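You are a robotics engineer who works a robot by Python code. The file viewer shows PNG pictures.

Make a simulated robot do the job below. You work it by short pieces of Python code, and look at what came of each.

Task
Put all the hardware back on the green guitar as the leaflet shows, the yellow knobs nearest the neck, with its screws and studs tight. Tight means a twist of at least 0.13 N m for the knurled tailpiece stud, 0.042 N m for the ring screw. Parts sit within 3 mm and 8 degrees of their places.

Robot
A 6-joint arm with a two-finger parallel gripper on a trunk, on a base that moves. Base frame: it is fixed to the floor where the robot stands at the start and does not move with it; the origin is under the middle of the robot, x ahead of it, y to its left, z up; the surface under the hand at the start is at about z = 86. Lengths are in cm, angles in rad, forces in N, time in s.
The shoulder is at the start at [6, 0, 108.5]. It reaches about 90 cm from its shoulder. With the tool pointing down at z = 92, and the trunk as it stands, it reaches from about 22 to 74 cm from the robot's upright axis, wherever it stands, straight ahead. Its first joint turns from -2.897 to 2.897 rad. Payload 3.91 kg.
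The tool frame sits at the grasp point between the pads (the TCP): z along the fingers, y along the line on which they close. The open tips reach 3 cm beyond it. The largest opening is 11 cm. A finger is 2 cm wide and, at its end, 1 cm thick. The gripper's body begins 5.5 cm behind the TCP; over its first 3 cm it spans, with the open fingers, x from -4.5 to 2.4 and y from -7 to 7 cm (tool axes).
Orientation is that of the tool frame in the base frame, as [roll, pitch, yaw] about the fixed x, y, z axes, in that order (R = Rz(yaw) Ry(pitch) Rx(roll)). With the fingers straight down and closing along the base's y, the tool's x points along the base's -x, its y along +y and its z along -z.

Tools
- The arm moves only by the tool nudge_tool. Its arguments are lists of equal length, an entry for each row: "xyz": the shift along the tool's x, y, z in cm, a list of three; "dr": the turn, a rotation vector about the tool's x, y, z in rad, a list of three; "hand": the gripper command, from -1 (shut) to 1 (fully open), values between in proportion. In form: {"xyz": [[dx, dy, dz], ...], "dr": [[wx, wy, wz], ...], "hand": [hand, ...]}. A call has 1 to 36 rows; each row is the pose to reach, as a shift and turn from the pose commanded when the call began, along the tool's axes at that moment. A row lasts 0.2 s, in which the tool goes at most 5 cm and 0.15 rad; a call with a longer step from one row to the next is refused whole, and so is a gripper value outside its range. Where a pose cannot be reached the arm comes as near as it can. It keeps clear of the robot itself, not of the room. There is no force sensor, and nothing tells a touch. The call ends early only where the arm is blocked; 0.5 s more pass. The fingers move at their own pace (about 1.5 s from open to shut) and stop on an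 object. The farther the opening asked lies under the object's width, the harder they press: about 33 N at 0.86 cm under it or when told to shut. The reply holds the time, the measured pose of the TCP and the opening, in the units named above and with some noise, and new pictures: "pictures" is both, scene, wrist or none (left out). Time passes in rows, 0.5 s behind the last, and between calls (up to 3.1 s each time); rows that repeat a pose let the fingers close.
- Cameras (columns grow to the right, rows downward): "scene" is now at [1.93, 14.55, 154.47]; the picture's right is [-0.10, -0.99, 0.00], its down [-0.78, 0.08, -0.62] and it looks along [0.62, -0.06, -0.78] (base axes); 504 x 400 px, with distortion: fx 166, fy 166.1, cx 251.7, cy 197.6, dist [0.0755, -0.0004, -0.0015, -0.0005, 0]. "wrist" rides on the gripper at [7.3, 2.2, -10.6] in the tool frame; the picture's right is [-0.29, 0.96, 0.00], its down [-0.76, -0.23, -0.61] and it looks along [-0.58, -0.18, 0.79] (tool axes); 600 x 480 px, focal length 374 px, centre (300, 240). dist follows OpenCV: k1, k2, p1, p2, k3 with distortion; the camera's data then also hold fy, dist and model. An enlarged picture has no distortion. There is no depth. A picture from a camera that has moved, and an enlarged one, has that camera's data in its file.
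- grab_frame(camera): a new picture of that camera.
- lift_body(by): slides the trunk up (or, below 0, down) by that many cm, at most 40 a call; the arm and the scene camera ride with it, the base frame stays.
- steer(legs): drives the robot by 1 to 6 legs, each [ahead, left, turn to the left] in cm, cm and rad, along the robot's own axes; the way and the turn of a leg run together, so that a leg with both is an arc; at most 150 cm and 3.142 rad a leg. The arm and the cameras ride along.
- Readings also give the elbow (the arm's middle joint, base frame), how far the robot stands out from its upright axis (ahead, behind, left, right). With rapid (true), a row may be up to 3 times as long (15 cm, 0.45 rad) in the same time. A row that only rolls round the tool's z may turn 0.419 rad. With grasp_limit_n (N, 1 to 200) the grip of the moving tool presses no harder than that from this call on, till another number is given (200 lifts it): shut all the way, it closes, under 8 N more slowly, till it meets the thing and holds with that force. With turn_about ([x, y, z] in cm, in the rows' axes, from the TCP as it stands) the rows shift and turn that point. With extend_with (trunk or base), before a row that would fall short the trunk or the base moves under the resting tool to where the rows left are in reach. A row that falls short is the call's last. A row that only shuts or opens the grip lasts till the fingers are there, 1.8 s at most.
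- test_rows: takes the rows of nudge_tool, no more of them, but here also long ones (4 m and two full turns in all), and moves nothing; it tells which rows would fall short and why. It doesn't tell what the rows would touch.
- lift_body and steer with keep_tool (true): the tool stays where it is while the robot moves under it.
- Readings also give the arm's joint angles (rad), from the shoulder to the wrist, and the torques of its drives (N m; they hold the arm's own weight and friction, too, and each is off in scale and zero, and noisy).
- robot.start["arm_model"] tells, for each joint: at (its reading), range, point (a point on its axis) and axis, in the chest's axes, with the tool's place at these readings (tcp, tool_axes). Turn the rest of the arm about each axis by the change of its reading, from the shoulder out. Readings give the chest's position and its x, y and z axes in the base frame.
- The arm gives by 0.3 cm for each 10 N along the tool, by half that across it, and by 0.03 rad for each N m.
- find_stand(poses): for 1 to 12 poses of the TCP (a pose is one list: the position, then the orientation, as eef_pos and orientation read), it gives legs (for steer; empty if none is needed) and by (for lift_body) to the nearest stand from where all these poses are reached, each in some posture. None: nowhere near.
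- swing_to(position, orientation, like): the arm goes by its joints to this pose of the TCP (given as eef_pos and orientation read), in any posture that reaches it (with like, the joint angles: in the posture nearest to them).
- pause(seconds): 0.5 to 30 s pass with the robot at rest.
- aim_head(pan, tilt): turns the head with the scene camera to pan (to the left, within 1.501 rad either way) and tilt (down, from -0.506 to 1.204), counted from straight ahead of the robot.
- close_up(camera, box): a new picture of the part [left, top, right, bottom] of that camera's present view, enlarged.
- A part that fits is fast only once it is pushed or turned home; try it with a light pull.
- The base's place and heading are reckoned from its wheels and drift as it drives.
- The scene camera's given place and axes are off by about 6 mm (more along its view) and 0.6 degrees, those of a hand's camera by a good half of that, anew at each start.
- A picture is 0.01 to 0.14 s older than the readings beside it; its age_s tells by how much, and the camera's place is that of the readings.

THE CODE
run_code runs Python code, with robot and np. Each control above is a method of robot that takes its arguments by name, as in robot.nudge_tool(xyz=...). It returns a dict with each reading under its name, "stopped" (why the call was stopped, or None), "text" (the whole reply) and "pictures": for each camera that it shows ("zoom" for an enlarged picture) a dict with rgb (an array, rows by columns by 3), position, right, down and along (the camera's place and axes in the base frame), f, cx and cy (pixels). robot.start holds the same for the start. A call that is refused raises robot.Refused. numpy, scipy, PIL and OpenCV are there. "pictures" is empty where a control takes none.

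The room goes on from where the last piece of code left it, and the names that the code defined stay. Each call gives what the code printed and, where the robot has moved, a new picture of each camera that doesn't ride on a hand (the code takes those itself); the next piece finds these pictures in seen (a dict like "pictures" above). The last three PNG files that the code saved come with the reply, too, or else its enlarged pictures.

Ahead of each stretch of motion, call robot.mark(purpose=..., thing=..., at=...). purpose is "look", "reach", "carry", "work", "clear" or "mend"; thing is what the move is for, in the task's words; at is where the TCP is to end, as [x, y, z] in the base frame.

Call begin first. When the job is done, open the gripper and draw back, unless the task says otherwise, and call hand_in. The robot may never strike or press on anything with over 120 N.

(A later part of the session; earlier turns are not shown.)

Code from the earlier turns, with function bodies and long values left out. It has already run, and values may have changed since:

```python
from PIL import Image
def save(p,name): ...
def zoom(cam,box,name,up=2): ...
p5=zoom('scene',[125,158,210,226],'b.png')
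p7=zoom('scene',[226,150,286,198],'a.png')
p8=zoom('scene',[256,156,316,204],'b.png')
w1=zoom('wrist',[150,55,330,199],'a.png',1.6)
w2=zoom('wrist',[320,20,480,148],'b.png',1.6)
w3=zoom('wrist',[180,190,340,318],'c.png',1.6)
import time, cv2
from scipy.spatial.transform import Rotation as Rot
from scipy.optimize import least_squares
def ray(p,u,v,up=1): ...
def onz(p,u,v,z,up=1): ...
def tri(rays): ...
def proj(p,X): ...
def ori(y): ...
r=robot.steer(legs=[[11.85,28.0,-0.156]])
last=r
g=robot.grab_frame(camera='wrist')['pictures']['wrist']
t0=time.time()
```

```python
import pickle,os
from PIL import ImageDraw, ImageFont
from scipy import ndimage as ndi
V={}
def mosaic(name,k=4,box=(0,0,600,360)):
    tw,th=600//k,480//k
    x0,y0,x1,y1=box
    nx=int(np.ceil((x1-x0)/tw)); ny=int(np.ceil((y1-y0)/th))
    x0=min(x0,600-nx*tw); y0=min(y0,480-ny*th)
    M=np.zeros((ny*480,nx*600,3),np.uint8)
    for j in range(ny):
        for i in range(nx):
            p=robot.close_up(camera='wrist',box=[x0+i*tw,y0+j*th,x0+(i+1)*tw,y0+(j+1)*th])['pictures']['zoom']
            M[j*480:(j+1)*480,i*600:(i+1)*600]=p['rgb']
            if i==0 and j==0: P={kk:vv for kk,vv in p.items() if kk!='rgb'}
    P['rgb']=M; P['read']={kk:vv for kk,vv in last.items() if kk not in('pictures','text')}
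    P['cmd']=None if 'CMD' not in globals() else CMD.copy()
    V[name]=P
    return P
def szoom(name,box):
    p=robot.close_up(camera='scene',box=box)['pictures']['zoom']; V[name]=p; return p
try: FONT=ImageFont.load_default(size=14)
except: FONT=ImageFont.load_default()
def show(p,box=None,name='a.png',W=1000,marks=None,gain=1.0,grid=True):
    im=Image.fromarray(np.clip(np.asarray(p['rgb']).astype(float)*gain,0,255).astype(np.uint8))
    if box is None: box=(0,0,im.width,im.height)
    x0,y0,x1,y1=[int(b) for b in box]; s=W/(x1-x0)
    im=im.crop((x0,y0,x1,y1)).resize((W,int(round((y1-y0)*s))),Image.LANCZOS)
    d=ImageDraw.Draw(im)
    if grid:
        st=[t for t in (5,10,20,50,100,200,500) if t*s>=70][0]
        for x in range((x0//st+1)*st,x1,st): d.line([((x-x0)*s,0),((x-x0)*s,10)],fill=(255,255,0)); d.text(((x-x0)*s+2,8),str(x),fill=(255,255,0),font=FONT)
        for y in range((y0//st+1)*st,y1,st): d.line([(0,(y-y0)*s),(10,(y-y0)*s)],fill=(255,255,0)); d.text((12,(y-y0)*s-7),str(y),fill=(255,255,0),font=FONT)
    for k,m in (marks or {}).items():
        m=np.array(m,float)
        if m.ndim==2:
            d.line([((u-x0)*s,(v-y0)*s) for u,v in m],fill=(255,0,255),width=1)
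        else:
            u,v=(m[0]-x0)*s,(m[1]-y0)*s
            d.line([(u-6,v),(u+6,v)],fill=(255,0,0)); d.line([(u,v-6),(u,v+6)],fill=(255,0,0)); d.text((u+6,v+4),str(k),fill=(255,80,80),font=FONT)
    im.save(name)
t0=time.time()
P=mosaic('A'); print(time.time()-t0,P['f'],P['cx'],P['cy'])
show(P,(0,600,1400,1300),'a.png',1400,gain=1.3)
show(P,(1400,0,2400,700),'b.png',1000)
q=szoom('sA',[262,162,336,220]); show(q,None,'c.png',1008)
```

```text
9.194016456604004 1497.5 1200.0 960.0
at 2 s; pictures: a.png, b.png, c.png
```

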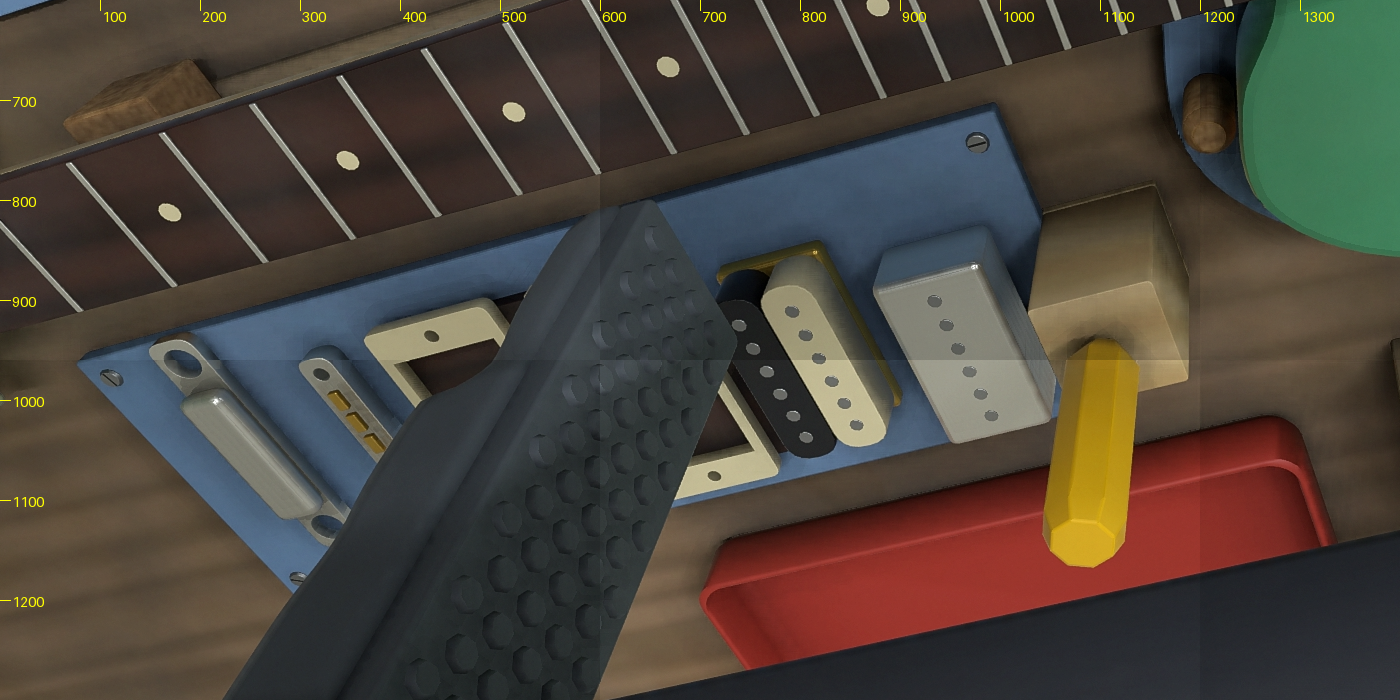

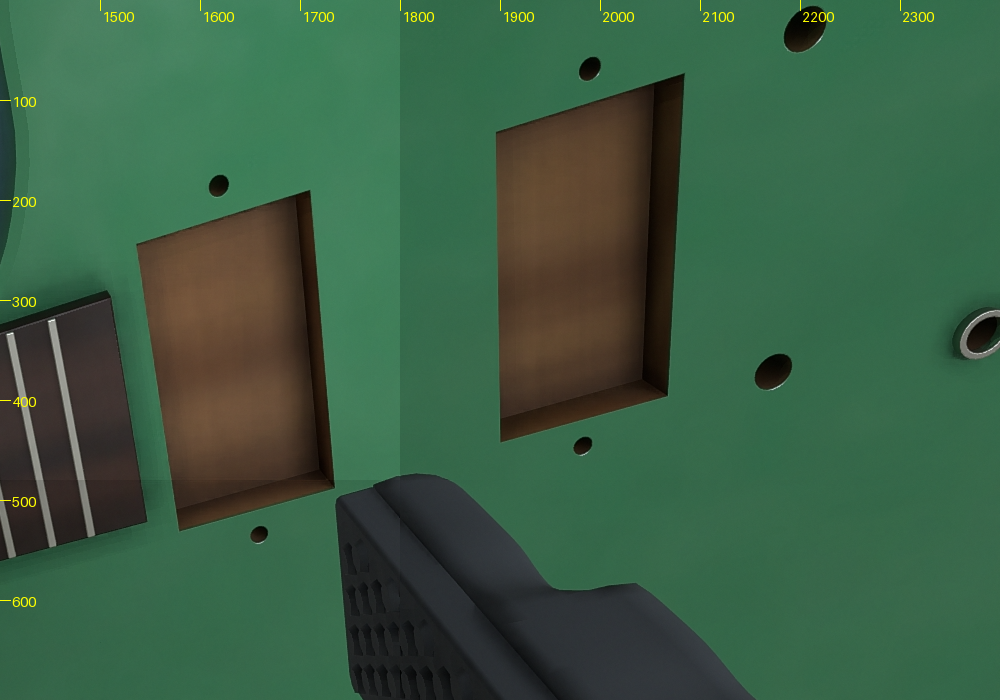

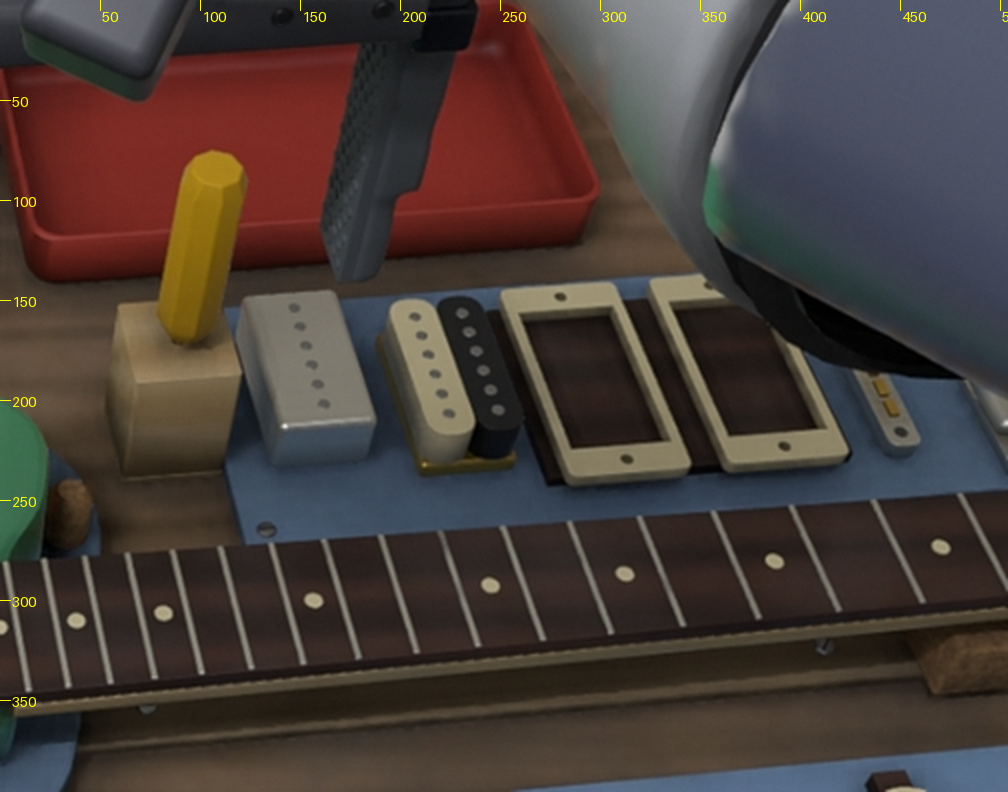

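```python
A=V['A'];sA=V['sA']
pts={
'drvtop':[(p7,186,158,2),(sA,213,168,2),(A,1084,1143,1)],
'blkFL':[(p7,128,400,2),(sA,109,388,2),(A,1151,882,1)],
'blkFR':[(p7,252,403,2),(sA,241,375,2),(A,1028,911,1)],
'blkFLb':[(p7,140,524,2),(sA,124,477,2),(A,1154,785,1)],
'matscr':[(sA,266,530,2),(A,977,743,1)],
'cream_n':[(p7,494,486,2),(sA,449,413,2),(A,792,912,1)],
'cream_f':[(p7,499,382,2),(sA,415,317,2),(A,856,1025,1)],
'black_n':[(p7,551,489,2),(sA,498,409,2),(A,739,925,1)],
'black_f':[(p7,555,385,2),(sA,462,313,2),(A,806,1037,1)],
'chr_n':[(sA,324,404,2),(A,934,901,1)],'chr_f':[(sA,294,307,2),(A,991,1015,1)],
'r1f':[(p7,692,385,2),(sA,560,297,2),(A,714,1076,1)],
'r2n':[(p7,883,569,2),(sA,784,446,2),(A,432,936,1),(w3,504,377,1.6)],
'tailn':[(A,178,960,1),(w3,100,365,1.6)],'brn':[(A,321,974,1),(w3,305,405,1.6),(p8,538,473,2),(sA,901,432,2)],
'ms2':[(A,111,978,1),(p8,781,534,2)],
'dot3':[(A,170,812,1),(w3,355,202,1.6),(p8,460,575,2)],
'dot5':[(A,348,760,1),(w3,649,168,1.6),(p8,262,567,2),(sA,941,547,2)],
's3':[(A,1659,534,1),(p5,873,281,2)],'s4':[(A,1619,186,1),(p5,825,428,2)],'s1':[(A,1983,446,1),(p5,696,274,2)],'s2':[(A,1990,68,1),(p5,636,420,2)],
}
for k,o in pts.items(): print(k,*tri([ray(*a) for a in o]))
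```

```text
drvtop [ 70.492  14.976 100.352] [0.339, 0.543, 0.76]
blkFL [69.79  17.595 90.725] [0.107, 1.086, 1.186]
blkFR [68.548 13.483 91.486] [0.185, 0.577, 0.743]
blkFLb [69.157 17.403 85.774] [0.43, 0.439, 0.84]
matscr [65.832 12.472 85.07 ] [0.663, 0.663]
cream_n [66.43   5.659 89.266] [0.393, 0.515, 0.816]
cream_f [71.226  4.969 89.409] [0.378, 0.554, 0.822]
black_n [66.099  3.811 89.297] [0.408, 0.51, 0.807]
black_f [70.964  3.085 89.365] [0.397, 0.553, 0.815]
chr_n [68.344  9.825 89.116] [0.666, 0.666]
chr_f [72.425  9.666 90.301] [0.666, 0.666]
r1f [71.832 -1.858 88.083] [0.395, 0.579, 0.817]
r2n [63.03  -7.333 87.454] [0.594, 0.72, 0.646, 0.66]
tailn [ 60.297 -17.239  87.22 ] [0.011, 0.011]
brn [ 62.675 -12.291  87.188] [0.637, 0.693, 0.604, 0.742]
ms2 [ 59.445 -19.489  87.056] [0.576, 0.576]
dot3 [54.451 -7.175 92.196] [0.373, 0.432, 0.764]
dot5 [53.816 -1.37  94.337] [1.852, 0.327, 1.324, 2.821]
s3 [65.619 34.05  90.714] [0.585, 0.585]
s4 [57.188 35.428 90.497] [0.539, 0.539]
s1 [67.567 42.43  89.796] [0.525, 0.525]
s2 [58.704 43.707 90.022] [0.481, 0.481]
at 2 s; pictures: none, as the robot has not moved
```

```python
D0=np.diag([-1.,1,-1])
def Rz(a): return Rot.from_rotvec([0,0,a]).as_matrix()
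def RR(th,tx=0,ty=0): return Rot.from_rotvec([tx,ty,0]).as_matrix()@Rz(th)@D0
def Rread(o): return Rot.from_euler('xyz',o).as_matrix()
def toth(R):
    zt=-R[:,2]; ax=np.cross([0,0,1],zt); s=np.linalg.norm(ax); t=ax/s*np.arcsin(s) if s>1e-12 else ax
    M=Rot.from_rotvec(t).as_matrix().T@R@D0
    return np.array([np.arctan2(M[1,0],M[0,0]),t[0],t[1]])
CMD=np.array([53.87,25.89,118.52,-0.154,0,0]); WID=11.0
A['cmd']=CMD.copy()
LOG=[]
def Rc(c): return RR(*c[3:6])
def rows_for(S):
    R0=Rc(CMD); xyz=[];dr=[];h=[];prev=np.zeros(3)
    for s in S:
        xyz.append([float(x) for x in R0.T@(s[:3]-CMD[:3])])
        r=Rot.from_matrix(R0.T@Rc(s)).as_rotvec(); n=np.linalg.norm(r)
        if n>1e-6:
            c=[r+k*2*np.pi*r/n for k in(-2,-1,0,1)]; r=min(c,key=lambda x:np.linalg.norm(x-prev))
        prev=r; dr.append([float(x) for x in r]); h.append(float(np.clip(s[6]/5.5-1,-1,1)))
    return dict(xyz=xyz,dr=dr,hand=h)
def send(S,test=False,quiet=False,**kw):
    global CMD,WID,last
    S=[np.array(s,float) for s in S]
    if test:
        r=robot.test_rows(**rows_for(S[:36])); print(len(S),r['text']); return r
    while S:
        part,S=S[:36],S[36:]
        r=robot.nudge_tool(**rows_for(part),**kw); last=r
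        CMD=part[-1][:6].copy(); WID=float(part[-1][6])
        o=toth(Rread(r['orientation'])); e=np.array(r['eef_pos'])-CMD[:3]; eo=o-CMD[3:]; eo[0]=(eo[0]+np.pi)%(2*np.pi)-np.pi
        LOG.append((CMD.copy(),WID,{k:v for k,v in r.items() if k!='pictures'}))
        if not quiet or r['stopped']: print('t',r['t'],'cmd',CMD,'err',e,eo,'w',r['grip_width'],'q',r['joint angles'],'tq',r['joint torques'],'zc',r['chest position'][2],'STOP' if r['stopped'] else '',r['stopped'] or '')
        if r['stopped']: print(r['text']); break
    return r
def W(p=None,th=None,tilt=None,w=None,v=20.,om=0.7,d=None,T=0): return dict(p=p,th=th,tilt=tilt,w=w,v=v,om=om,d=d,T=T)
def plan(wps,sm=0.3):
    cur=np.r_[CMD,WID]; ts=[0];xs=[cur.copy()]
    for q in wps:
        n=cur.copy()
        if q['p'] is not None: n[:3]=q['p']
        if q['d'] is not None: n[:3]+=q['d']
        if q['th'] is not None: n[3]=q['th']
        if q['tilt'] is not None: n[4:6]=q['tilt']
        if q['w'] is not None: n[6]=q['w']
        T=max(np.linalg.norm(n[:3]-cur[:3])/q['v'],np.linalg.norm(n[3:6]-cur[3:6])/q['om'],abs(n[6]-cur[6])/7.,q['T'],0.02)
        ts.append(ts[-1]+T); xs.append(n); cur=n
    ts=np.array(ts);xs=np.array(xs)
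    N=max(1,int(np.ceil((ts[-1]+sm)/0.2-1e-6))); tt=np.arange(1,N+1)*(ts[-1]+sm)/N
    S=[]
    for t in tt:
        u=t-np.linspace(0,sm,15)
        S.append([np.interp(u,ts,xs[:,i]).mean() for i in range(7)])
    S=np.array(S); S[-1]=xs[-1]
    return S
def go(*wps,sm=0.3,**kw): return send(list(plan(wps,sm)),**kw)
robot.mark(purpose='reach',thing='zebra pickup',at=[68.7,4.4,91])
go(W([62,12,110],th=0.6,w=10))
P=mosaic('B'); show(P,None,'a.png',1400,gain=1.2)
print(P['position'],P['along'])
```

```text
t 4.1 cmd [ 62.   12.  110.    0.6   0.    0. ] err [ 0.11 -0.13 -0.15] [ 0.004 -0.007  0.   ] w 10.41 q [0.18, 0.445, 0.0, 1.407, -0.003, 1.288, -0.937] tq [-0.72, -12.76, 0.49, -7.35, -0.05, -0.02, 0.05] zc 108.52  
[ 54.8    9.6  120.51] [ 0.581  0.18  -0.794]
at 4 s; pictures: scene, a.png
```

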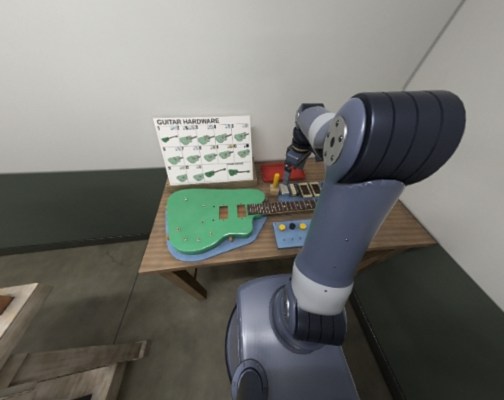

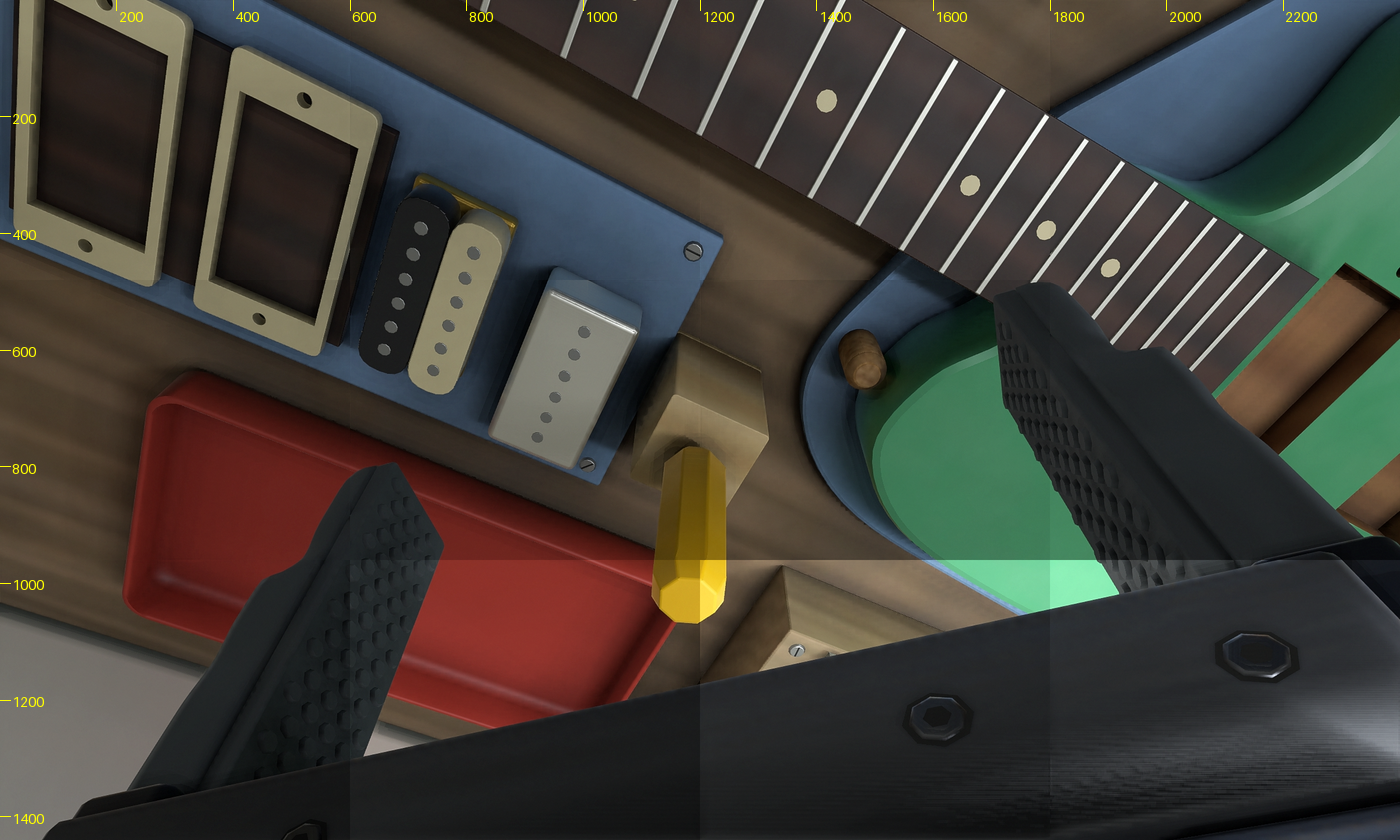

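```python
def projN(p,X):
    v=np.asarray(X,float)-np.array(p['position']); z=v@np.array(p['along'])
    return np.stack([p['cx']+p['f']*(v@np.array(p['right']))/z,p['cy']+p['f']*(v@np.array(p['down']))/z],-1)
def samp(p,uv,sig=0.8):
    x0=int(max(0,np.floor(uv[...,0].min())-6));x1=int(np.ceil(uv[...,0].max())+6);y0=int(max(0,np.floor(uv[...,1].min())-6));y1=int(np.ceil(uv[...,1].max())+6)
    im=np.asarray(p['rgb'])[y0:y1,x0:x1].astype(float)
    if im.size==0: raise ValueError('outside')
    im=ndi.gaussian_filter(im,(sig,sig,0))
    return np.stack([ndi.map_coordinates(im[...,c],[uv[...,1]-0.5-y0,uv[...,0]-0.5-x0],order=1,mode='nearest') for c in range(3)],-1)
def circ(p,c,r,band=0.4,angs=None,fixr=False,sign=0,it=3,sig=0.8):
    c=np.array(c,float); a=np.linspace(0,2*np.pi,60,endpoint=False) if angs is None else np.asarray(angs)
    e=np.stack([np.cos(a),np.sin(a),0*a],-1); r0=r
    for k in range(it):
        b=band*r0*(1 if k==0 else 0.6 if k==1 else 0.4)
        rr=np.linspace(r-b,r+b,61)
        X=c+e[:,None,:]*rr[None,:,None]; I=samp(p,projN(p,X),sig)
        G=np.gradient(I,axis=1); G=np.linalg.norm(G,axis=2) if sign==0 else sign*G.sum(2)
        G=ndi.gaussian_filter1d(G,1.5,axis=1); j=G.argmax(1); w=np.sqrt(np.clip(G.max(1),1e-6,None)); w/=np.median(w); w=np.minimum(w,1)
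        E=X[np.arange(len(a)),j]
        f=lambda x:w*(np.hypot(E[:,0]-x[0],E[:,1]-x[1])-(r0 if fixr else x[2]))
        s=least_squares(f,[c[0],c[1],r],loss='cauchy',f_scale=0.03*r0 if r0<0.4 else 0.012)
        c[:2]=s.x[:2]; r=r0 if fixr else s.x[2]
    return c,r,float(np.median(np.abs(s.fun)))
def ortho(p,c,half,name=None,res=None,gain=1.,circles=(),yaw=-0.156,lines=()):
    # top-down view: up = table ahead, right = toward headstock
    hx,hy=(half,half) if np.isscalar(half) else half
    res=res or 2*hx/800; nx=int(2*hx/res); ny=int(2*hy/res)
    eu=np.array([np.cos(yaw),np.sin(yaw),0]); er=np.array([np.sin(yaw),-np.cos(yaw),0]); c=np.array(c,float)
    gx,gy=np.meshgrid((np.arange(nx)+.5-nx/2)*res,(np.arange(ny)+.5-ny/2)*res)
    uv=projN(p,c+gx[...,None]*er-gy[...,None]*eu).astype(np.float32)-0.5
    im=cv2.remap(np.asarray(p['rgb']).astype(np.uint8),uv[...,0],uv[...,1],cv2.INTER_CUBIC)
    im=Image.fromarray(np.clip(im*float(gain),0,255).astype(np.uint8)); d=ImageDraw.Draw(im)
    def px(X): return nx/2+(np.array(X)-c)@er/res, ny/2-(np.array(X)-c)@eu/res
    for X,r in circles:
        u,v=px(X); d.ellipse([u-r/res,v-r/res,u+r/res,v+r/res],outline=(255,0,255)); d.point([(u,v)],fill=(255,0,0))
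    for L in lines: d.line([px(X) for X in L],fill=(255,0,255))
    st=1 if max(hx,hy)>1.5 else 0.2
    for t in np.arange(-int(hx/st),int(hx/st)+1)*st: d.line([(nx/2+t/res,0),(nx/2+t/res,8)],fill=(255,255,0)); d.text((nx/2+t/res+2,6),'%g'%round(t,1),fill=(255,255,0),font=FONT)
    for t in np.arange(-int(hy/st),int(hy/st)+1)*st: d.line([(0,ny/2-t/res),(8,ny/2-t/res)],fill=(255,255,0)); d.text((10,ny/2-t/res-7),'%g'%round(t,1),fill=(255,255,0),font=FONT)
    if name: im.save(name)
    return im
OBS={}; RAD={}; PT={}
def obs(view,name,u,v,z,r,s=1,**kw):
    p=V[view]; c,rr,e=circ(p,onz(p,u*s,v*s,z),r,**kw); OBS[(view,name)]=proj(p,c); RAD[name]=r
    print(view,name,c,round(rr,3),round(e,4))
for n,(u,v) in dict(cream_n=(792,912),cream_f=(856,1025),black_n=(739,925),black_f=(806,1037),chr_n=(934,901),chr_f=(991,1015)).items(): obs('A',n,u,v,88.8,0.21)
s=2400/1400
for n,(u,v) in dict(cream_n=(473,253),cream_f=(433,370),black_n=(421,228),black_f=(384,350),chr_n=(584,332),chr_f=(537,437)).items(): obs('B',n,u,v,88.8,0.21,s)
obs('A','r1f',714,1076,87,0.2); obs('B','r1f',259,319,87,0.2,s); obs('B','r1n',304,100,87,0.2,s); obs('B','r2f',85,245,87,0.2,s); obs('A','r2n',432,936,87,0.2)
obs('A','ms1',977,743,86,0.35); obs('B','ms1',693,251,86,0.35,s); obs('B','ms3',587,465,86,0.35,s)
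sa=4
for n,(u,v) in dict(d12=(878,606),d9=(668,666),d7=(514,711),d5=(348,760),d3=(170,812),d15=(1066,550),d17=(1174,518),d19=(1276,489)).items(): obs('A',n,u,v,91.8,0.3)
for n,(u,v) in dict(d12=(826,101),d15=(970,185),d17=(1046,230),d19=(1110,268)).items(): obs('B',n,u,v,91.8,0.3,s)
for n,(u,v) in dict(s3=(1659,534),s4=(1619,186),s1=(1983,446),s2=(1990,68)).items(): obs('A',n,u,v,91,0.22)
obs('A','h1',2173,371,91,0.4)
for n in sorted({k[1] for k in OBS}):
    rs=[ray(V[v],*OBS[(v,m)]) for v,m in OBS if m==n]
    if len(rs)>1: print(n,*tri(rs))
print('drv',*tri([ray(A,1084,1143),ray(V['B'],690*s,601*s)]))
```

```text
A cream_n [67.109  4.466 88.8  ] 0.234 0.0105
A cream_f [72.134  3.666 88.8  ] 0.237 0.0095
A black_n [66.802  2.552 88.8  ] 0.242 0.006
A black_f [71.838  1.749 88.8  ] 0.243 0.007
A chr_n [68.773  8.944 88.8  ] 0.242 0.0071
A chr_f [73.806  8.152 88.8  ] 0.243 0.0077
B cream_n [67.21   4.805 88.8  ] 0.239 0.0055
B cream_f [72.265  3.987 88.8  ] 0.24 0.0054
B black_n [66.902  2.891 88.8  ] 0.239 0.0039
B black_f [71.958  2.069 88.8  ] 0.241 0.004
B chr_n [68.91   9.285 88.8  ] 0.241 0.005
B chr_f [73.967  8.471 88.8  ] 0.244 0.005
A r1f [73.045 -3.685 87.   ] 0.247 0.0084
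B r1f [73.138 -3.257 87.   ] 0.253 0.0025
B r1n [64.449 -1.839 87.   ] 0.252 0.0024
B r2f [72.124 -9.593 87.   ] 0.254 0.0037
A r2n [63.432 -8.62  87.   ] 0.249 0.0068
A ms1 [65.506 12.091 86.   ] 0.348 0.0083
B ms1 [65.664 12.579 86.   ] 0.353 0.0082
B ms3 [76.435 10.834 86.   ] 0.345 0.0093
A d12 [58.292 14.163 91.8  ] 0.303 0.0051
A d9 [57.327  8.018 91.8  ] 0.303 0.0048
A d7 [56.583  3.285 91.8  ] 0.304 0.0045
A d5 [55.748 -2.034 91.8  ] 0.304 0.0044
A d3 [54.809 -8.005 91.8  ] 0.305 0.0049
A d15 [59.105 19.328 91.8  ] 0.302 0.0029
A d17 [59.573 22.303 91.8  ] 0.301 0.0036
A d19 [59.986 24.953 91.8  ] 0.301 0.0039
B d12 [58.397 14.514 91.8  ] 0.301 0.0032
B d15 [59.23  19.679 91.8  ] 0.301 0.0027
B d17 [59.709 22.655 91.8  ] 0.3 0.0023
B d19 [60.137 25.305 91.8  ] 0.301 0.0018
A s3 [65.723 33.485 91.   ] 0.223 0.0039
A s4 [57.195 34.83  91.   ] 0.225 0.0024
A s1 [66.978 41.502 91.   ] 0.22 0.0038
A s2 [58.456 42.846 91.   ] 0.225 0.0028
A h1 [67.121 45.996 91.   ] 0.425 0.0025
black_f [71.469  2.239 89.544] [0.074, 0.074]
black_n [66.537  3.028 89.525] [0.081, 0.081]
chr_f [73.464  8.483 89.47 ] [0.083, 0.083]
chr_n [68.515  9.272 89.468] [0.088, 0.088]
cream_f [71.778  4.107 89.522] [0.077, 0.077]
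cream_n [66.847  4.895 89.505] [0.08, 0.08]
d12 [58.235 14.389 92.318] [0.098, 0.098]
d15 [59.055 19.471 92.279] [0.101, 0.101]
d17 [59.528 22.404 92.257] [0.103, 0.103]
d19 [59.949 25.021 92.234] [0.107, 0.107]
ms1 [65.245 12.464 86.923] [0.123, 0.123]
r1f [72.441 -2.83  88.119] [0.073, 0.073]
drv [ 70.805  14.277 100.647] [0.054, 0.054]
at 4 s; pictures: none, as the robot has not moved
```

```python
go(W([69.15,3.57,97.0],th=1.412,w=9.0))
P=mosaic('C'); show(P,None,'a.png',1400,gain=1.2)
print(P['position'],P['along'])
q=szoom('sC',[262,140,346,207]); show(q,None,'b.png',1008)
```

```text
t 7.1 cmd [69.15   3.57  97.     1.412  0.     0.   ] err [-0.02 -0.14  0.05] [0.004 0.003 0.   ] w 8.96 q [0.288, 0.841, 0.0, 1.178, 0.003, 1.122, -1.857] tq [-0.71, -17.83, 0.15, -6.8, 0.01, 0.09, 0.01] zc 108.5  
[ 65.72  -3.34 107.58] [ 0.264  0.551 -0.792]
at 7 s; pictures: scene, a.png, b.png
```

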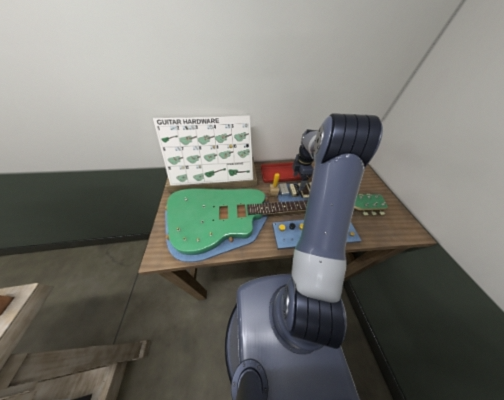

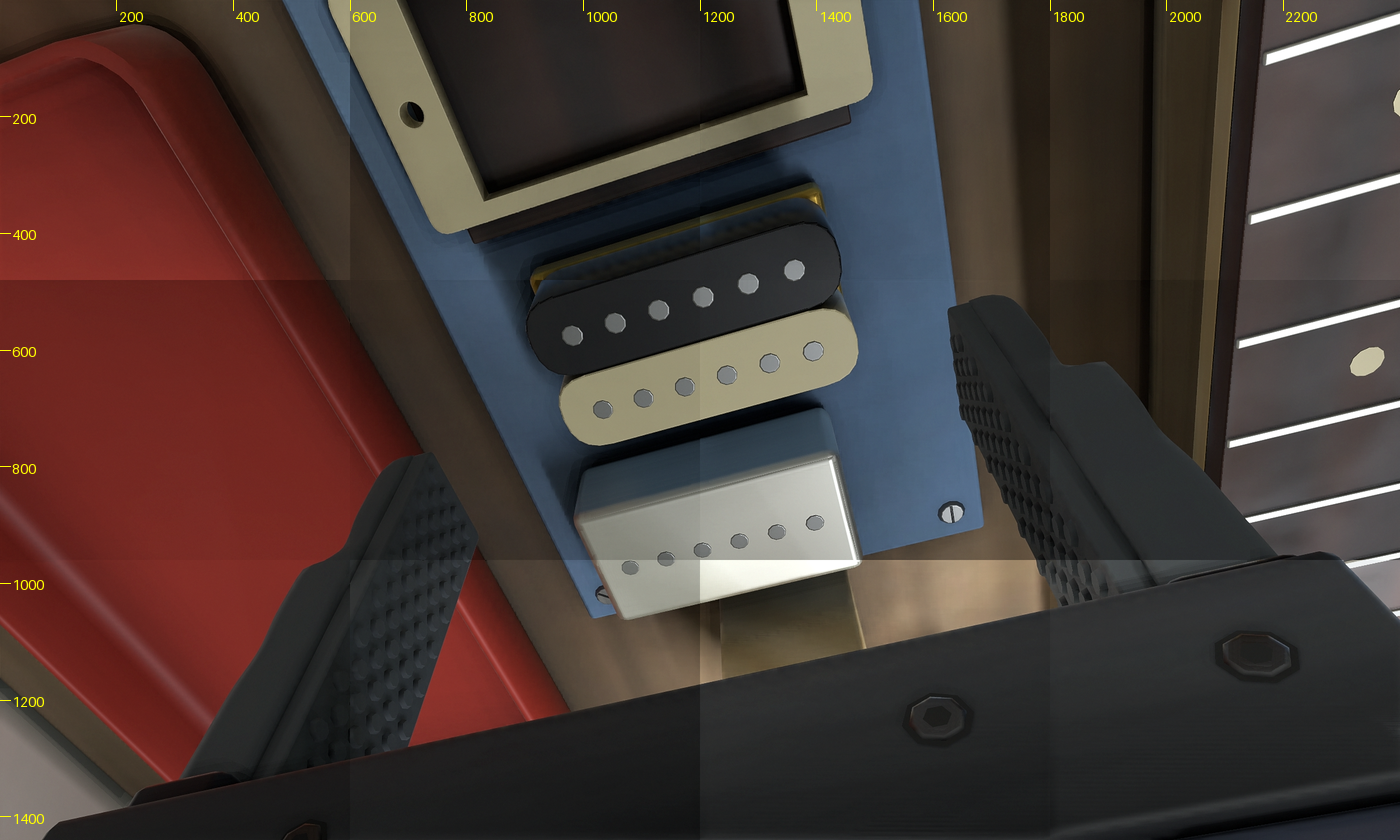

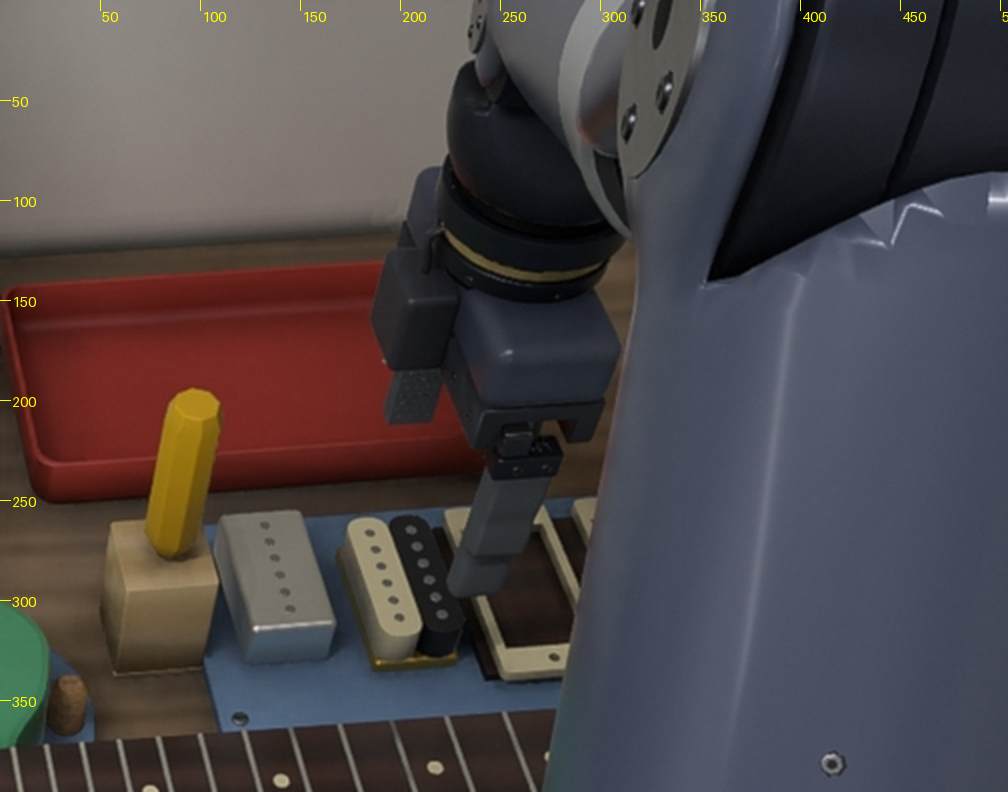

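```python
rt=np.array([-2.2,7.3,0]);rt/=np.linalg.norm(rt)
al=np.array([-0.5815,-0.1753,0.7945]);al-=rt*(al@rt);al/=np.linalg.norm(al); dn=np.cross(al,rt)
RM0=np.c_[rt,dn,al]; TM0=np.array([7.3,2.2,-10.6])
def camR(p):
    U,_,Vt=np.linalg.svd(np.c_[p['right'],p['down'],p['along']]); return U@Vt
def toolfromcam(p,RM=RM0,TM=TM0):
    R=camR(p)@RM.T; return np.array(p['position'])-R@TM,R
AM=robot.start['arm_model']
def fk(r):
    q=r['joint angles']; p=np.array(AM['tcp'],float); R=np.array(AM['tool_axes'],float).T
    for i in range(6,-1,-1):
        ax=np.array(AM['axis'][i],float)
        if not ax.any(): continue
        Q=Rot.from_rotvec(ax/np.linalg.norm(ax)*(q[i]-AM['at'][i])).as_matrix(); o=np.array(AM['point'][i]); p=o+Q@(p-o); R=Q@R
    C=np.array(r['chest axes']).T
    U,_,Vt=np.linalg.svd(C@R)
    return np.array(r['chest position'])+C@p,U@Vt
np.set_printoptions(precision=4)
for k in 'ABC':
    p=V[k]; t,R=toolfromcam(p); t2,R2=fk(p['read'])
    print(k,'cam',t-p['cmd'][:3],toth(R)-p['cmd'][3:],'| read',np.array(p['read']['eef_pos'])-p['cmd'][:3],toth(Rread(p['read']['orientation']))-p['cmd'][3:],'| fk',t2-p['cmd'][:3],toth(R2)-p['cmd'][3:],p['read']['chest position'],p['read']['robot x, y, heading'])
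np.set_printoptions(precision=3)
for n,(u,v) in dict(cream_n=(813,351),cream_f=(602,409),black_n=(794,270),black_f=(572,335),chr_n=(814,522),chr_f=(629,567)).items(): obs('C',n,u,v,89.5,0.24,s)
obs('C','r1f',412,114,88.1,0.25,s); obs('C','ms1',952,513,86.9,0.35,s); obs('C','d9',1367,361,92.3,0.3,s)
show(V['A'],(560,760,800,1060),'a.png',800,gain=2); show(V['A'],(1700,450,1940,750),'b.png',800,gain=2); show(V['C'],(620,740,860,1040),'c.png',800,gain=2)
```

```text
A cam [-0.0447 -0.0967 -0.0097] [ 0.     -0.0003  0.0001] | read [0.03 0.09 0.  ] [ 0.0004 -0.0017 -0.0007] | fk [-0.0427 -0.1465  0.0621] [0.0001 0.0001 0.0003] [14.17, 27.39, 108.52] [14.19, 27.43, -0.155]
B cam [ 0.0896 -0.141  -0.0848] [ 0.0002 -0.0046 -0.0022] | read [ 0.11 -0.13 -0.15] [ 0.0036 -0.0069  0.0001] | fk [ 0.0726 -0.255  -0.0379] [ 0.004  -0.0029 -0.0004] [14.2, 27.34, 108.52] [14.18, 27.42, -0.155]
C cam [-0.1147  0.0077  0.0138] [0.0007 0.0052 0.0006] | read [-0.02 -0.14  0.05] [0.0036 0.0031 0.0001] | fk [-0.0701 -0.152   0.2106] [ 0.0018  0.0028 -0.0012] [14.23, 27.48, 108.5] [14.18, 27.42, -0.155]
C cream_n [66.977  5.088 89.5  ] 0.222 0.0049
C cream_f [71.857  4.316 89.5  ] 0.234 0.0037
C black_n [66.662  3.241 89.5  ] 0.211 0.0024
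C black_f [71.562  2.46  89.5  ] 0.228 0.0025
C chr_n [68.615  9.443 89.5  ] 0.238 0.0027
C chr_f [73.51   8.667 89.5  ] 0.238 0.0041
C r1f [72.507 -2.557 88.1  ] 0.242 0.0014
C ms1 [65.363 12.725 86.9  ] 0.297 0.0034
C d9 [57.455  8.545 92.3  ] 0.292 0.003
at 7 s; pictures: a.png, b.png, c.png
```

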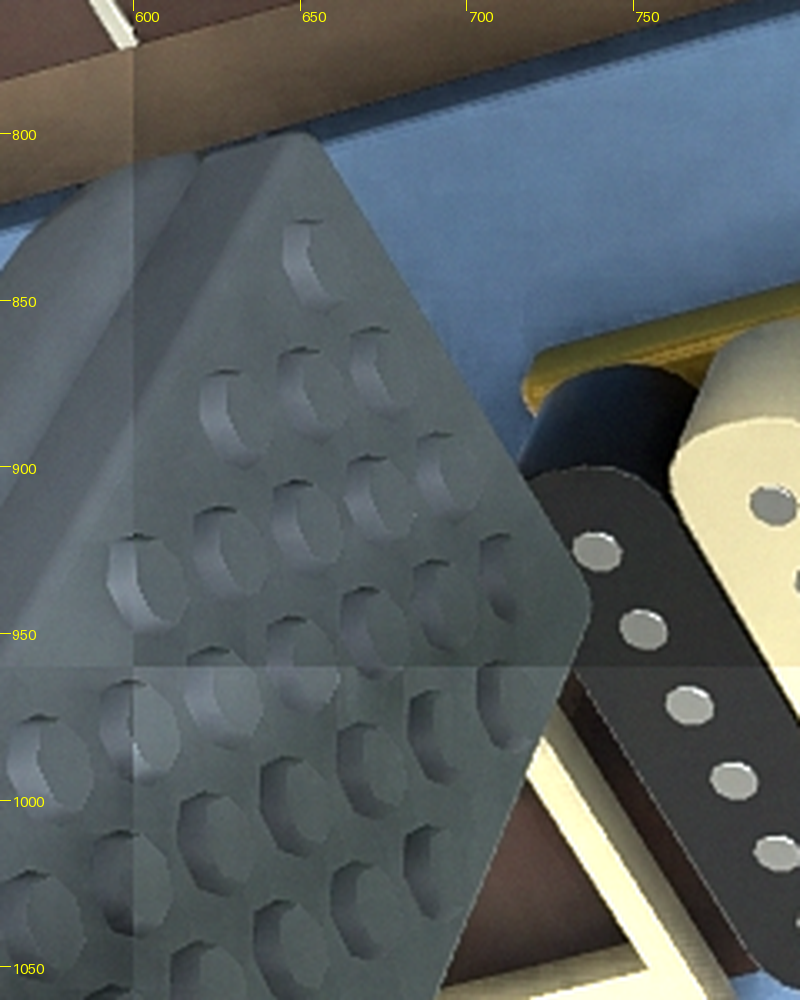

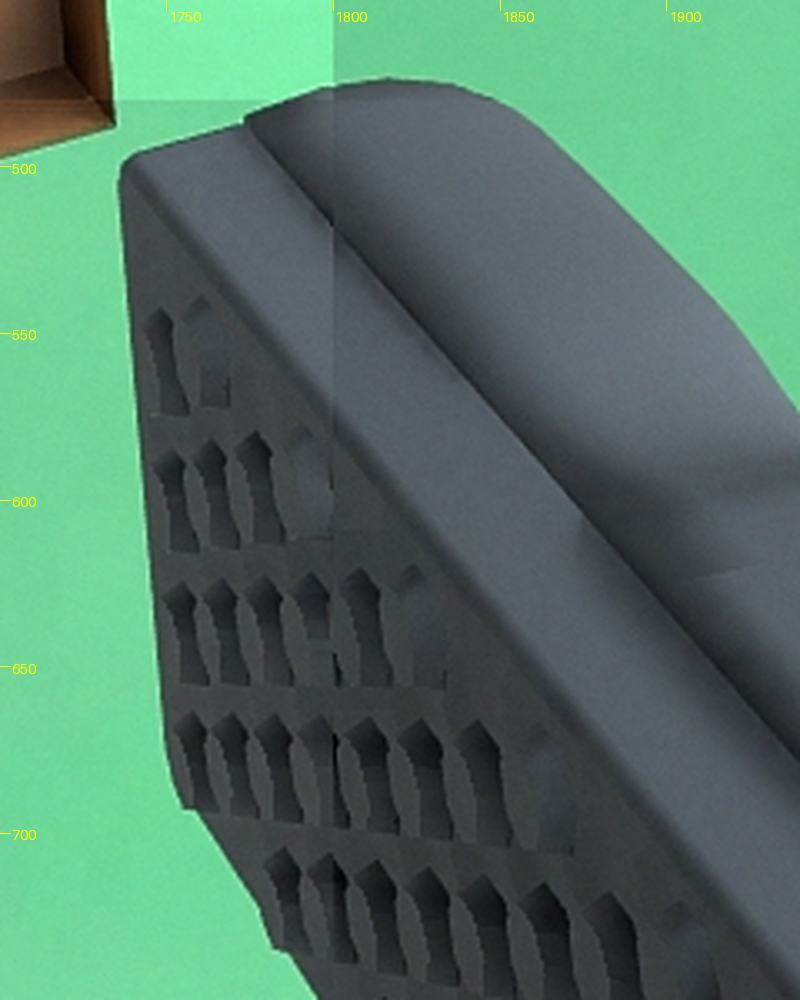

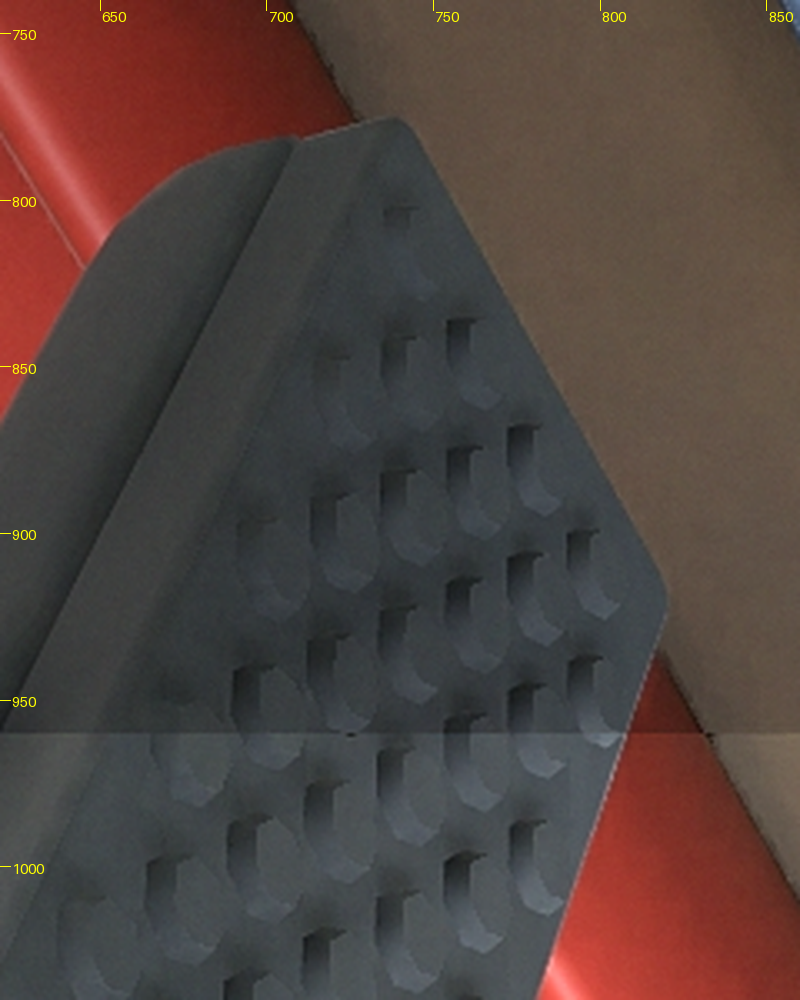

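```python
HE=np.zeros(6)  # correction in tool frame: translation, rotvec
def truecam(p,he=None,dp=None):
    he=HE if he is None else he
    t,R=toolfromcam(p)
    if dp is not None: t=t+dp[:3]; R=Rot.from_rotvec(dp[3:]).as_matrix()@R
    C=R@Rot.from_rotvec(he[3:]).as_matrix()@RM0
    q=dict(p); q.update(position=t+R@(TM0+he[:3]),right=C[:,0],down=C[:,1],along=C[:,2],tool=t,toolR=R); return q
def toolcam(p,he=None):
    he=HE if he is None else he
    C=Rot.from_rotvec(he[3:]).as_matrix()@RM0
    q=dict(p); q.update(position=TM0+he[:3],right=C[:,0],down=C[:,1],along=C[:,2]); return q
FOBS=[('A',-10.99/2,1,(651,799)),('A',-10.99/2,-1,(739,941)),('A',10.99/2,1,(1735,498)),('C',-8.96/2,1,(740,774)),('C',-8.96/2,-1,(822,917))]
def BA(sp=0.0,so=0.0,usef=False,verbose=True,zprior=None):
    global HE,DP
    names=[n for n in sorted({k[1] for k in OBS}) if sum(k[1]==n for k in OBS)>1]
    views=sorted({k[0] for k in OBS if k[1] in names})
    X0=np.array([tri([ray(truecam(V[v]),*OBS[(v,m)]) for v,m in OBS if m==n])[0] for n in names])
    keys=[k for k in OBS if k[1] in names]; nv=len(views) if sp>0 else 0
    byv={v:([names.index(k[1]) for k in keys if k[0]==v],np.array([OBS[k] for k in keys if k[0]==v])) for v in views}
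    def f(x):
        he=x[:6]; dp=x[6:6+6*nv].reshape(-1,6); X=x[6+6*nv:].reshape(-1,3); res=[]
        for i,v in enumerate(views):
            c=truecam(V[v],he,dp[i] if nv else None); res.append(((projN(c,X[byv[v][0]])-byv[v][1])*1497.5/c['f']/0.5).ravel())
        res+= [he[:3]/0.3,he[3:]/0.006]
        if zprior: res.append([(he[2]-zprior[0])/zprior[1]])
        if nv: res+=[(dp[:,:3]/sp).ravel(),(dp[:,3:]/so).ravel()]
        return np.concatenate(res)
    s=least_squares(f,np.r_[HE,np.zeros(6*nv),X0.ravel()],loss='soft_l1',f_scale=2,x_scale='jac')
    HE=s.x[:6]; DP={v:(s.x[6+6*i:12+6*i] if nv else np.zeros(6)) for i,v in enumerate(views)}
    for n,X in zip(names,s.x[6+6*nv:].reshape(-1,3)): PT[n]=X
    cov=np.linalg.inv(s.jac.T@s.jac)
    print('HE',HE[:3],HE[3:]*1000,'sd',np.sqrt(np.diag(cov))[:3],np.sqrt(np.diag(cov))[3:6]*1000)
    i=0
    for v in views:
        n=len(byv[v][0]); e=s.fun[i:i+2*n].reshape(-1,2)*0.5; i+=2*n
        if verbose: print(v,n,'rms',np.sqrt((e**2).mean()).round(2),'dp',DP[v][:3],DP[v][3:]*1000,[(names[j],ee.round(1)) for j,ee in zip(byv[v][0],e) if np.abs(ee).max()>1.5])
BA()
for k,v in PT.items(): print(k,v)
def fing():
    for v,y,sx,uv in FOBS:
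        o,d=ray(toolcam(V[v]),*uv); print(v,y,sx,'on pad plane',o+d*(y-o[1])/d[1],'on z=3',o+d*(3-o[2])/d[2])
fing()
```

```text
HE [ 0.278  0.688 -0.069] [-1.129 -0.8   16.467] sd [0.072 0.077 0.303] [2.384 0.933 2.683]
A 13 rms 0.48 dp [0. 0. 0.] [0. 0. 0.] []
B 12 rms 0.28 dp [0. 0. 0.] [0. 0. 0.] []
C 9 rms 0.1 dp [0. 0. 0.] [0. 0. 0.] []
black_f [71.034  2.329 89.202]
black_n [66.05   3.216 89.192]
chr_f [73.127  8.631 89.197]
chr_n [68.145  9.513 89.194]
cream_f [71.369  4.22  89.197]
cream_n [66.401  5.102 89.177]
d12 [57.824 14.855 92.159]
d15 [58.733 19.961 92.141]
d17 [59.256 22.906 92.132]
d19 [59.721 25.53  92.123]
d9 [56.768  8.746 92.114]
ms1 [64.879 12.802 86.702]
r1f [71.907 -2.803 87.787]
A -5.495 1 on pad plane [ 1.192 -5.495  3.55 ] on z=3 [ 1.439 -5.171  3.   ]
A -5.495 -1 on pad plane [-0.837 -5.495  3.519] on z=3 [-0.529 -5.188  3.   ]
A 5.495 1 on pad plane [2.453 5.495 0.394] on z=3 [1.246 6.109 3.   ]
C -4.48 1 on pad plane [ 1.112 -4.48   3.692] on z=3 [ 1.424 -4.125  3.   ]
C -4.48 -1 on pad plane [-0.906 -4.48   3.665] on z=3 [-0.513 -4.138  3.   ]
at 7 s; pictures: none, as the robot has not moved
```

```python
FOBS=[('A',-10.99/2,1,(651,799)),('A',-10.99/2,-1,(739,941)),('A',10.99/2,1,(1735,498)),('C',-8.96/2,1,(740,774)),('C',-8.96/2,-1,(822,917))]
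FP=np.array([1.0,0.0]); DF=0.0
def truecam(p,he=None,dp=None,df=None):
    he=HE if he is None else he; df=DF if df is None else df
    t,R=toolfromcam(p)
    if dp is not None: t=t+dp[:3]; R=Rot.from_rotvec(dp[3:]).as_matrix()@R
    C=R@Rot.from_rotvec(he[3:]).as_matrix()@RM0
    q=dict(p); q.update(position=t+R@(TM0+he[:3]),right=C[:,0],down=C[:,1],along=C[:,2],tool=t,toolR=R,f=p['f']*(1+df)); return q
def toolcam(p,he=None,df=None):
    he=HE if he is None else he; df=DF if df is None else df
    C=Rot.from_rotvec(he[3:]).as_matrix()@RM0
    q=dict(p); q.update(position=TM0+he[:3],right=C[:,0],down=C[:,1],along=C[:,2],f=p['f']*(1+df)); return q
def BA(sp=0.03,so=0.001,sf=0.005,verbose=True,sfin=1.5):
    global HE,DP,FP,DF
    names=[n for n in sorted({k[1] for k in OBS}) if sum(k[1]==n for k in OBS)>1]
    views=sorted({k[0] for k in OBS if k[1] in names})
    X0=np.array([tri([ray(truecam(V[v]),*OBS[(v,m)]) for v,m in OBS if m==n])[0] for n in names])
    keys=[k for k in OBS if k[1] in names]; nv=len(views)
    byv={v:([names.index(k[1]) for k in keys if k[0]==v],np.array([OBS[k] for k in keys if k[0]==v])) for v in views}
    base={v:toolfromcam(V[v]) for v in views}
    def f(x):
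        he=x[:6]; fp=x[6:8]; df=x[8]; dp=x[9:9+6*nv].reshape(-1,6); X=x[9+6*nv:].reshape(-1,3); res=[]
        C0=Rot.from_rotvec(he[3:]).as_matrix()@RM0; dR=Rot.from_rotvec(dp[:,3:]).as_matrix()
        for i,v in enumerate(views):
            R=dR[i]@base[v][1]; o=base[v][0]+dp[i,:3]+R@(TM0+he[:3]); Y=(X[byv[v][0]]-o)@(R@C0); p=V[v]
            res.append(((Y[:,:2]/Y[:,2:]*p['f']*(1+df)+[p['cx'],p['cy']]-byv[v][1])*1497.5/p['f']/0.5).ravel())
        for v,y,sx,uv in FOBS:
            p=V[v]; Y=(np.array([sx*fp[0],y+np.sign(y)*fp[1],3.0])-TM0-he[:3])@C0
            res.append((Y[:2]/Y[2]*p['f']*(1+df)+[p['cx'],p['cy']]-uv)*1497.5/p['f']/sfin)
        res+= [he[:3]/0.3,he[3:]/0.006,[(fp[0]-1)/0.05,fp[1]/0.02,df/sf],(dp[:,:3]/sp).ravel(),(dp[:,3:]/so).ravel()]
        return np.concatenate(res)
    s=least_squares(f,np.r_[HE,FP,DF,np.zeros(6*nv),X0.ravel()],loss='soft_l1',f_scale=2,x_scale='jac')
    HE=s.x[:6]; FP=s.x[6:8]; DF=s.x[8]; DP={v:s.x[9+6*i:15+6*i] for i,v in enumerate(views)}
    for n,X in zip(names,s.x[9+6*nv:].reshape(-1,3)): PT[n]=X
    sd=np.sqrt(np.diag(np.linalg.inv(s.jac.T@s.jac)))
    print('cost',round(s.cost,1),'HE',HE[:3],HE[3:]*1000,'sd',sd[:3],sd[3:6]*1000,'FP',FP,'df',round(DF,4),round(sd[8],4))
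    i=0
    for v in views:
        n=len(byv[v][0]); e=s.fun[i:i+2*n].reshape(-1,2)*0.5; i+=2*n
        bad=[(names[j],ee.round(1)) for j,ee in zip(byv[v][0],e) if np.abs(ee).max()>1.5]
        if verbose or bad: print(v,n,'rms',np.sqrt((e**2).mean()).round(2),'dp',DP[v][:3],DP[v][3:]*1000,bad)
    if verbose: print('fing',(s.fun[i:i+2*len(FOBS)]*sfin).round(1))
BA(0.002,0.0001,0.0001); BA(0.002,0.0001,0.01); BA(0.05,0.002,0.0001); BA(0.05,0.0002,0.0001);BA(0.05,0.002,0.01)
for k,v in PT.items(): print(k,v)
```

```text
cost 78.1 HE [ 0.201  0.137 -0.461] [-4.618 -4.26   2.477] sd [0.053 0.038 0.082] [1.708 0.579 0.956] FP [1.   0.28] df 0.0 0.0001
A 13 rms 0.82 dp [ 0.    -0.001  0.   ] [-0.061  0.001 -0.159] [('r1f', array([-2. , -0.6]))]
B 12 rms 0.46 dp [-0.001  0.002 -0.001] [0.087 0.058 0.111] []
C 9 rms 0.28 dp [ 0.001 -0.001  0.   ] [-0.014 -0.03   0.012] []
fing [ 4.1  1.   2.2 -0.9 -2.8 -2.2 -0.9  2.3 -1.6  2.4]
cost 77.7 HE [ 0.227  0.145 -0.502] [-4.719 -4.299  2.918] sd [0.06  0.039 0.094] [1.762 0.579 1.111] FP [1.    0.287] df 0.002 0.0024
A 13 rms 0.8 dp [ 0.    -0.001  0.   ] [-0.065 -0.008 -0.157] [('r1f', array([-2. , -0.6]))]
B 12 rms 0.45 dp [-0.001  0.002 -0.001] [0.083 0.07  0.107] []
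C 9 rms 0.26 dp [ 0.001 -0.001  0.   ] [-0.014 -0.031  0.013] []
fing [ 4.3  1.1  2.3 -0.9 -2.6 -2.5 -0.8  2.4 -1.6  2.4]
cost 11.4 HE [-0.218 -0.077  0.181] [-8.529  1.338 -4.091] sd [0.045 0.046 0.058] [2.454 2.476 1.707] FP [0.958 0.015] df 0.0 0.0001
A 13 rms 0.15 dp [ 0.003  0.006 -0.027] [ 0.534  0.754 -1.445] []
B 12 rms 0.2 dp [-0.018  0.05  -0.029] [1.256 2.066 2.015] []
C 9 rms 0.09 dp [ 0.015 -0.059  0.063] [ 0.69  -1.478  0.077] []
fing [ 1.  -0.6 -1.2 -0.3 -0.5 -0.1  0.9 -0.3 -0.4  2.1]
cost 20.6 HE [-0.249 -0.036  0.163] [-6.074  4.051 -3.768] sd [0.039 0.036 0.058] [1.909 1.586 1.589] FP [0.96  0.018] df 0.0 0.0001
A 13 rms 0.29 dp [ 0.033  0.007 -0.022] [ 0.031  0.025 -0.198] []
B 12 rms 0.33 dp [-0.05   0.093 -0.047] [-0.013 -0.015  0.288] []
C 9 rms 0.11 dp [ 0.013 -0.112  0.082] [ 0.011 -0.001 -0.042] []
fing [ 1.  -1.  -1.2 -0.3 -0.6  0.5  0.8 -0.5 -0.6  2.3]
cost 10.7 HE [-0.171 -0.039  0.116] [-7.263  1.509 -3.193] sd [0.06  0.056 0.08 ] [2.655 2.47  1.864] FP [0.957 0.012] df 0.0067 0.0058
A 13 rms 0.17 dp [ 0.002  0.005 -0.011] [ 0.438  0.218 -1.94 ] []
B 12 rms 0.19 dp [-0.017  0.038 -0.044] [0.847 2.372 1.735] []
C 9 rms 0.09 dp [ 0.015 -0.044  0.06 ] [ 0.561 -1.346  0.524] []
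fing [ 1.  -0.6 -1.3 -0.3 -0.4 -0.2  1.  -0.3 -0.4  2.1]
black_f [71.545  2.681 89.26 ]
black_n [66.632  3.448 89.282]
chr_f [73.467  8.899 89.269]
chr_n [68.567  9.663 89.287]
cream_f [71.833  4.542 89.265]
cream_n [66.94   5.305 89.272]
d12 [58.341 14.69  92.216]
d15 [59.133 19.733 92.241]
d17 [59.59  22.639 92.251]
d19 [59.997 25.23  92.255]
d9 [57.409  8.701 92.188]
ms1 [65.295 12.839 86.831]
r1f [72.524 -2.345 87.791]
at 7 s; pictures: none, as the robot has not moved
```

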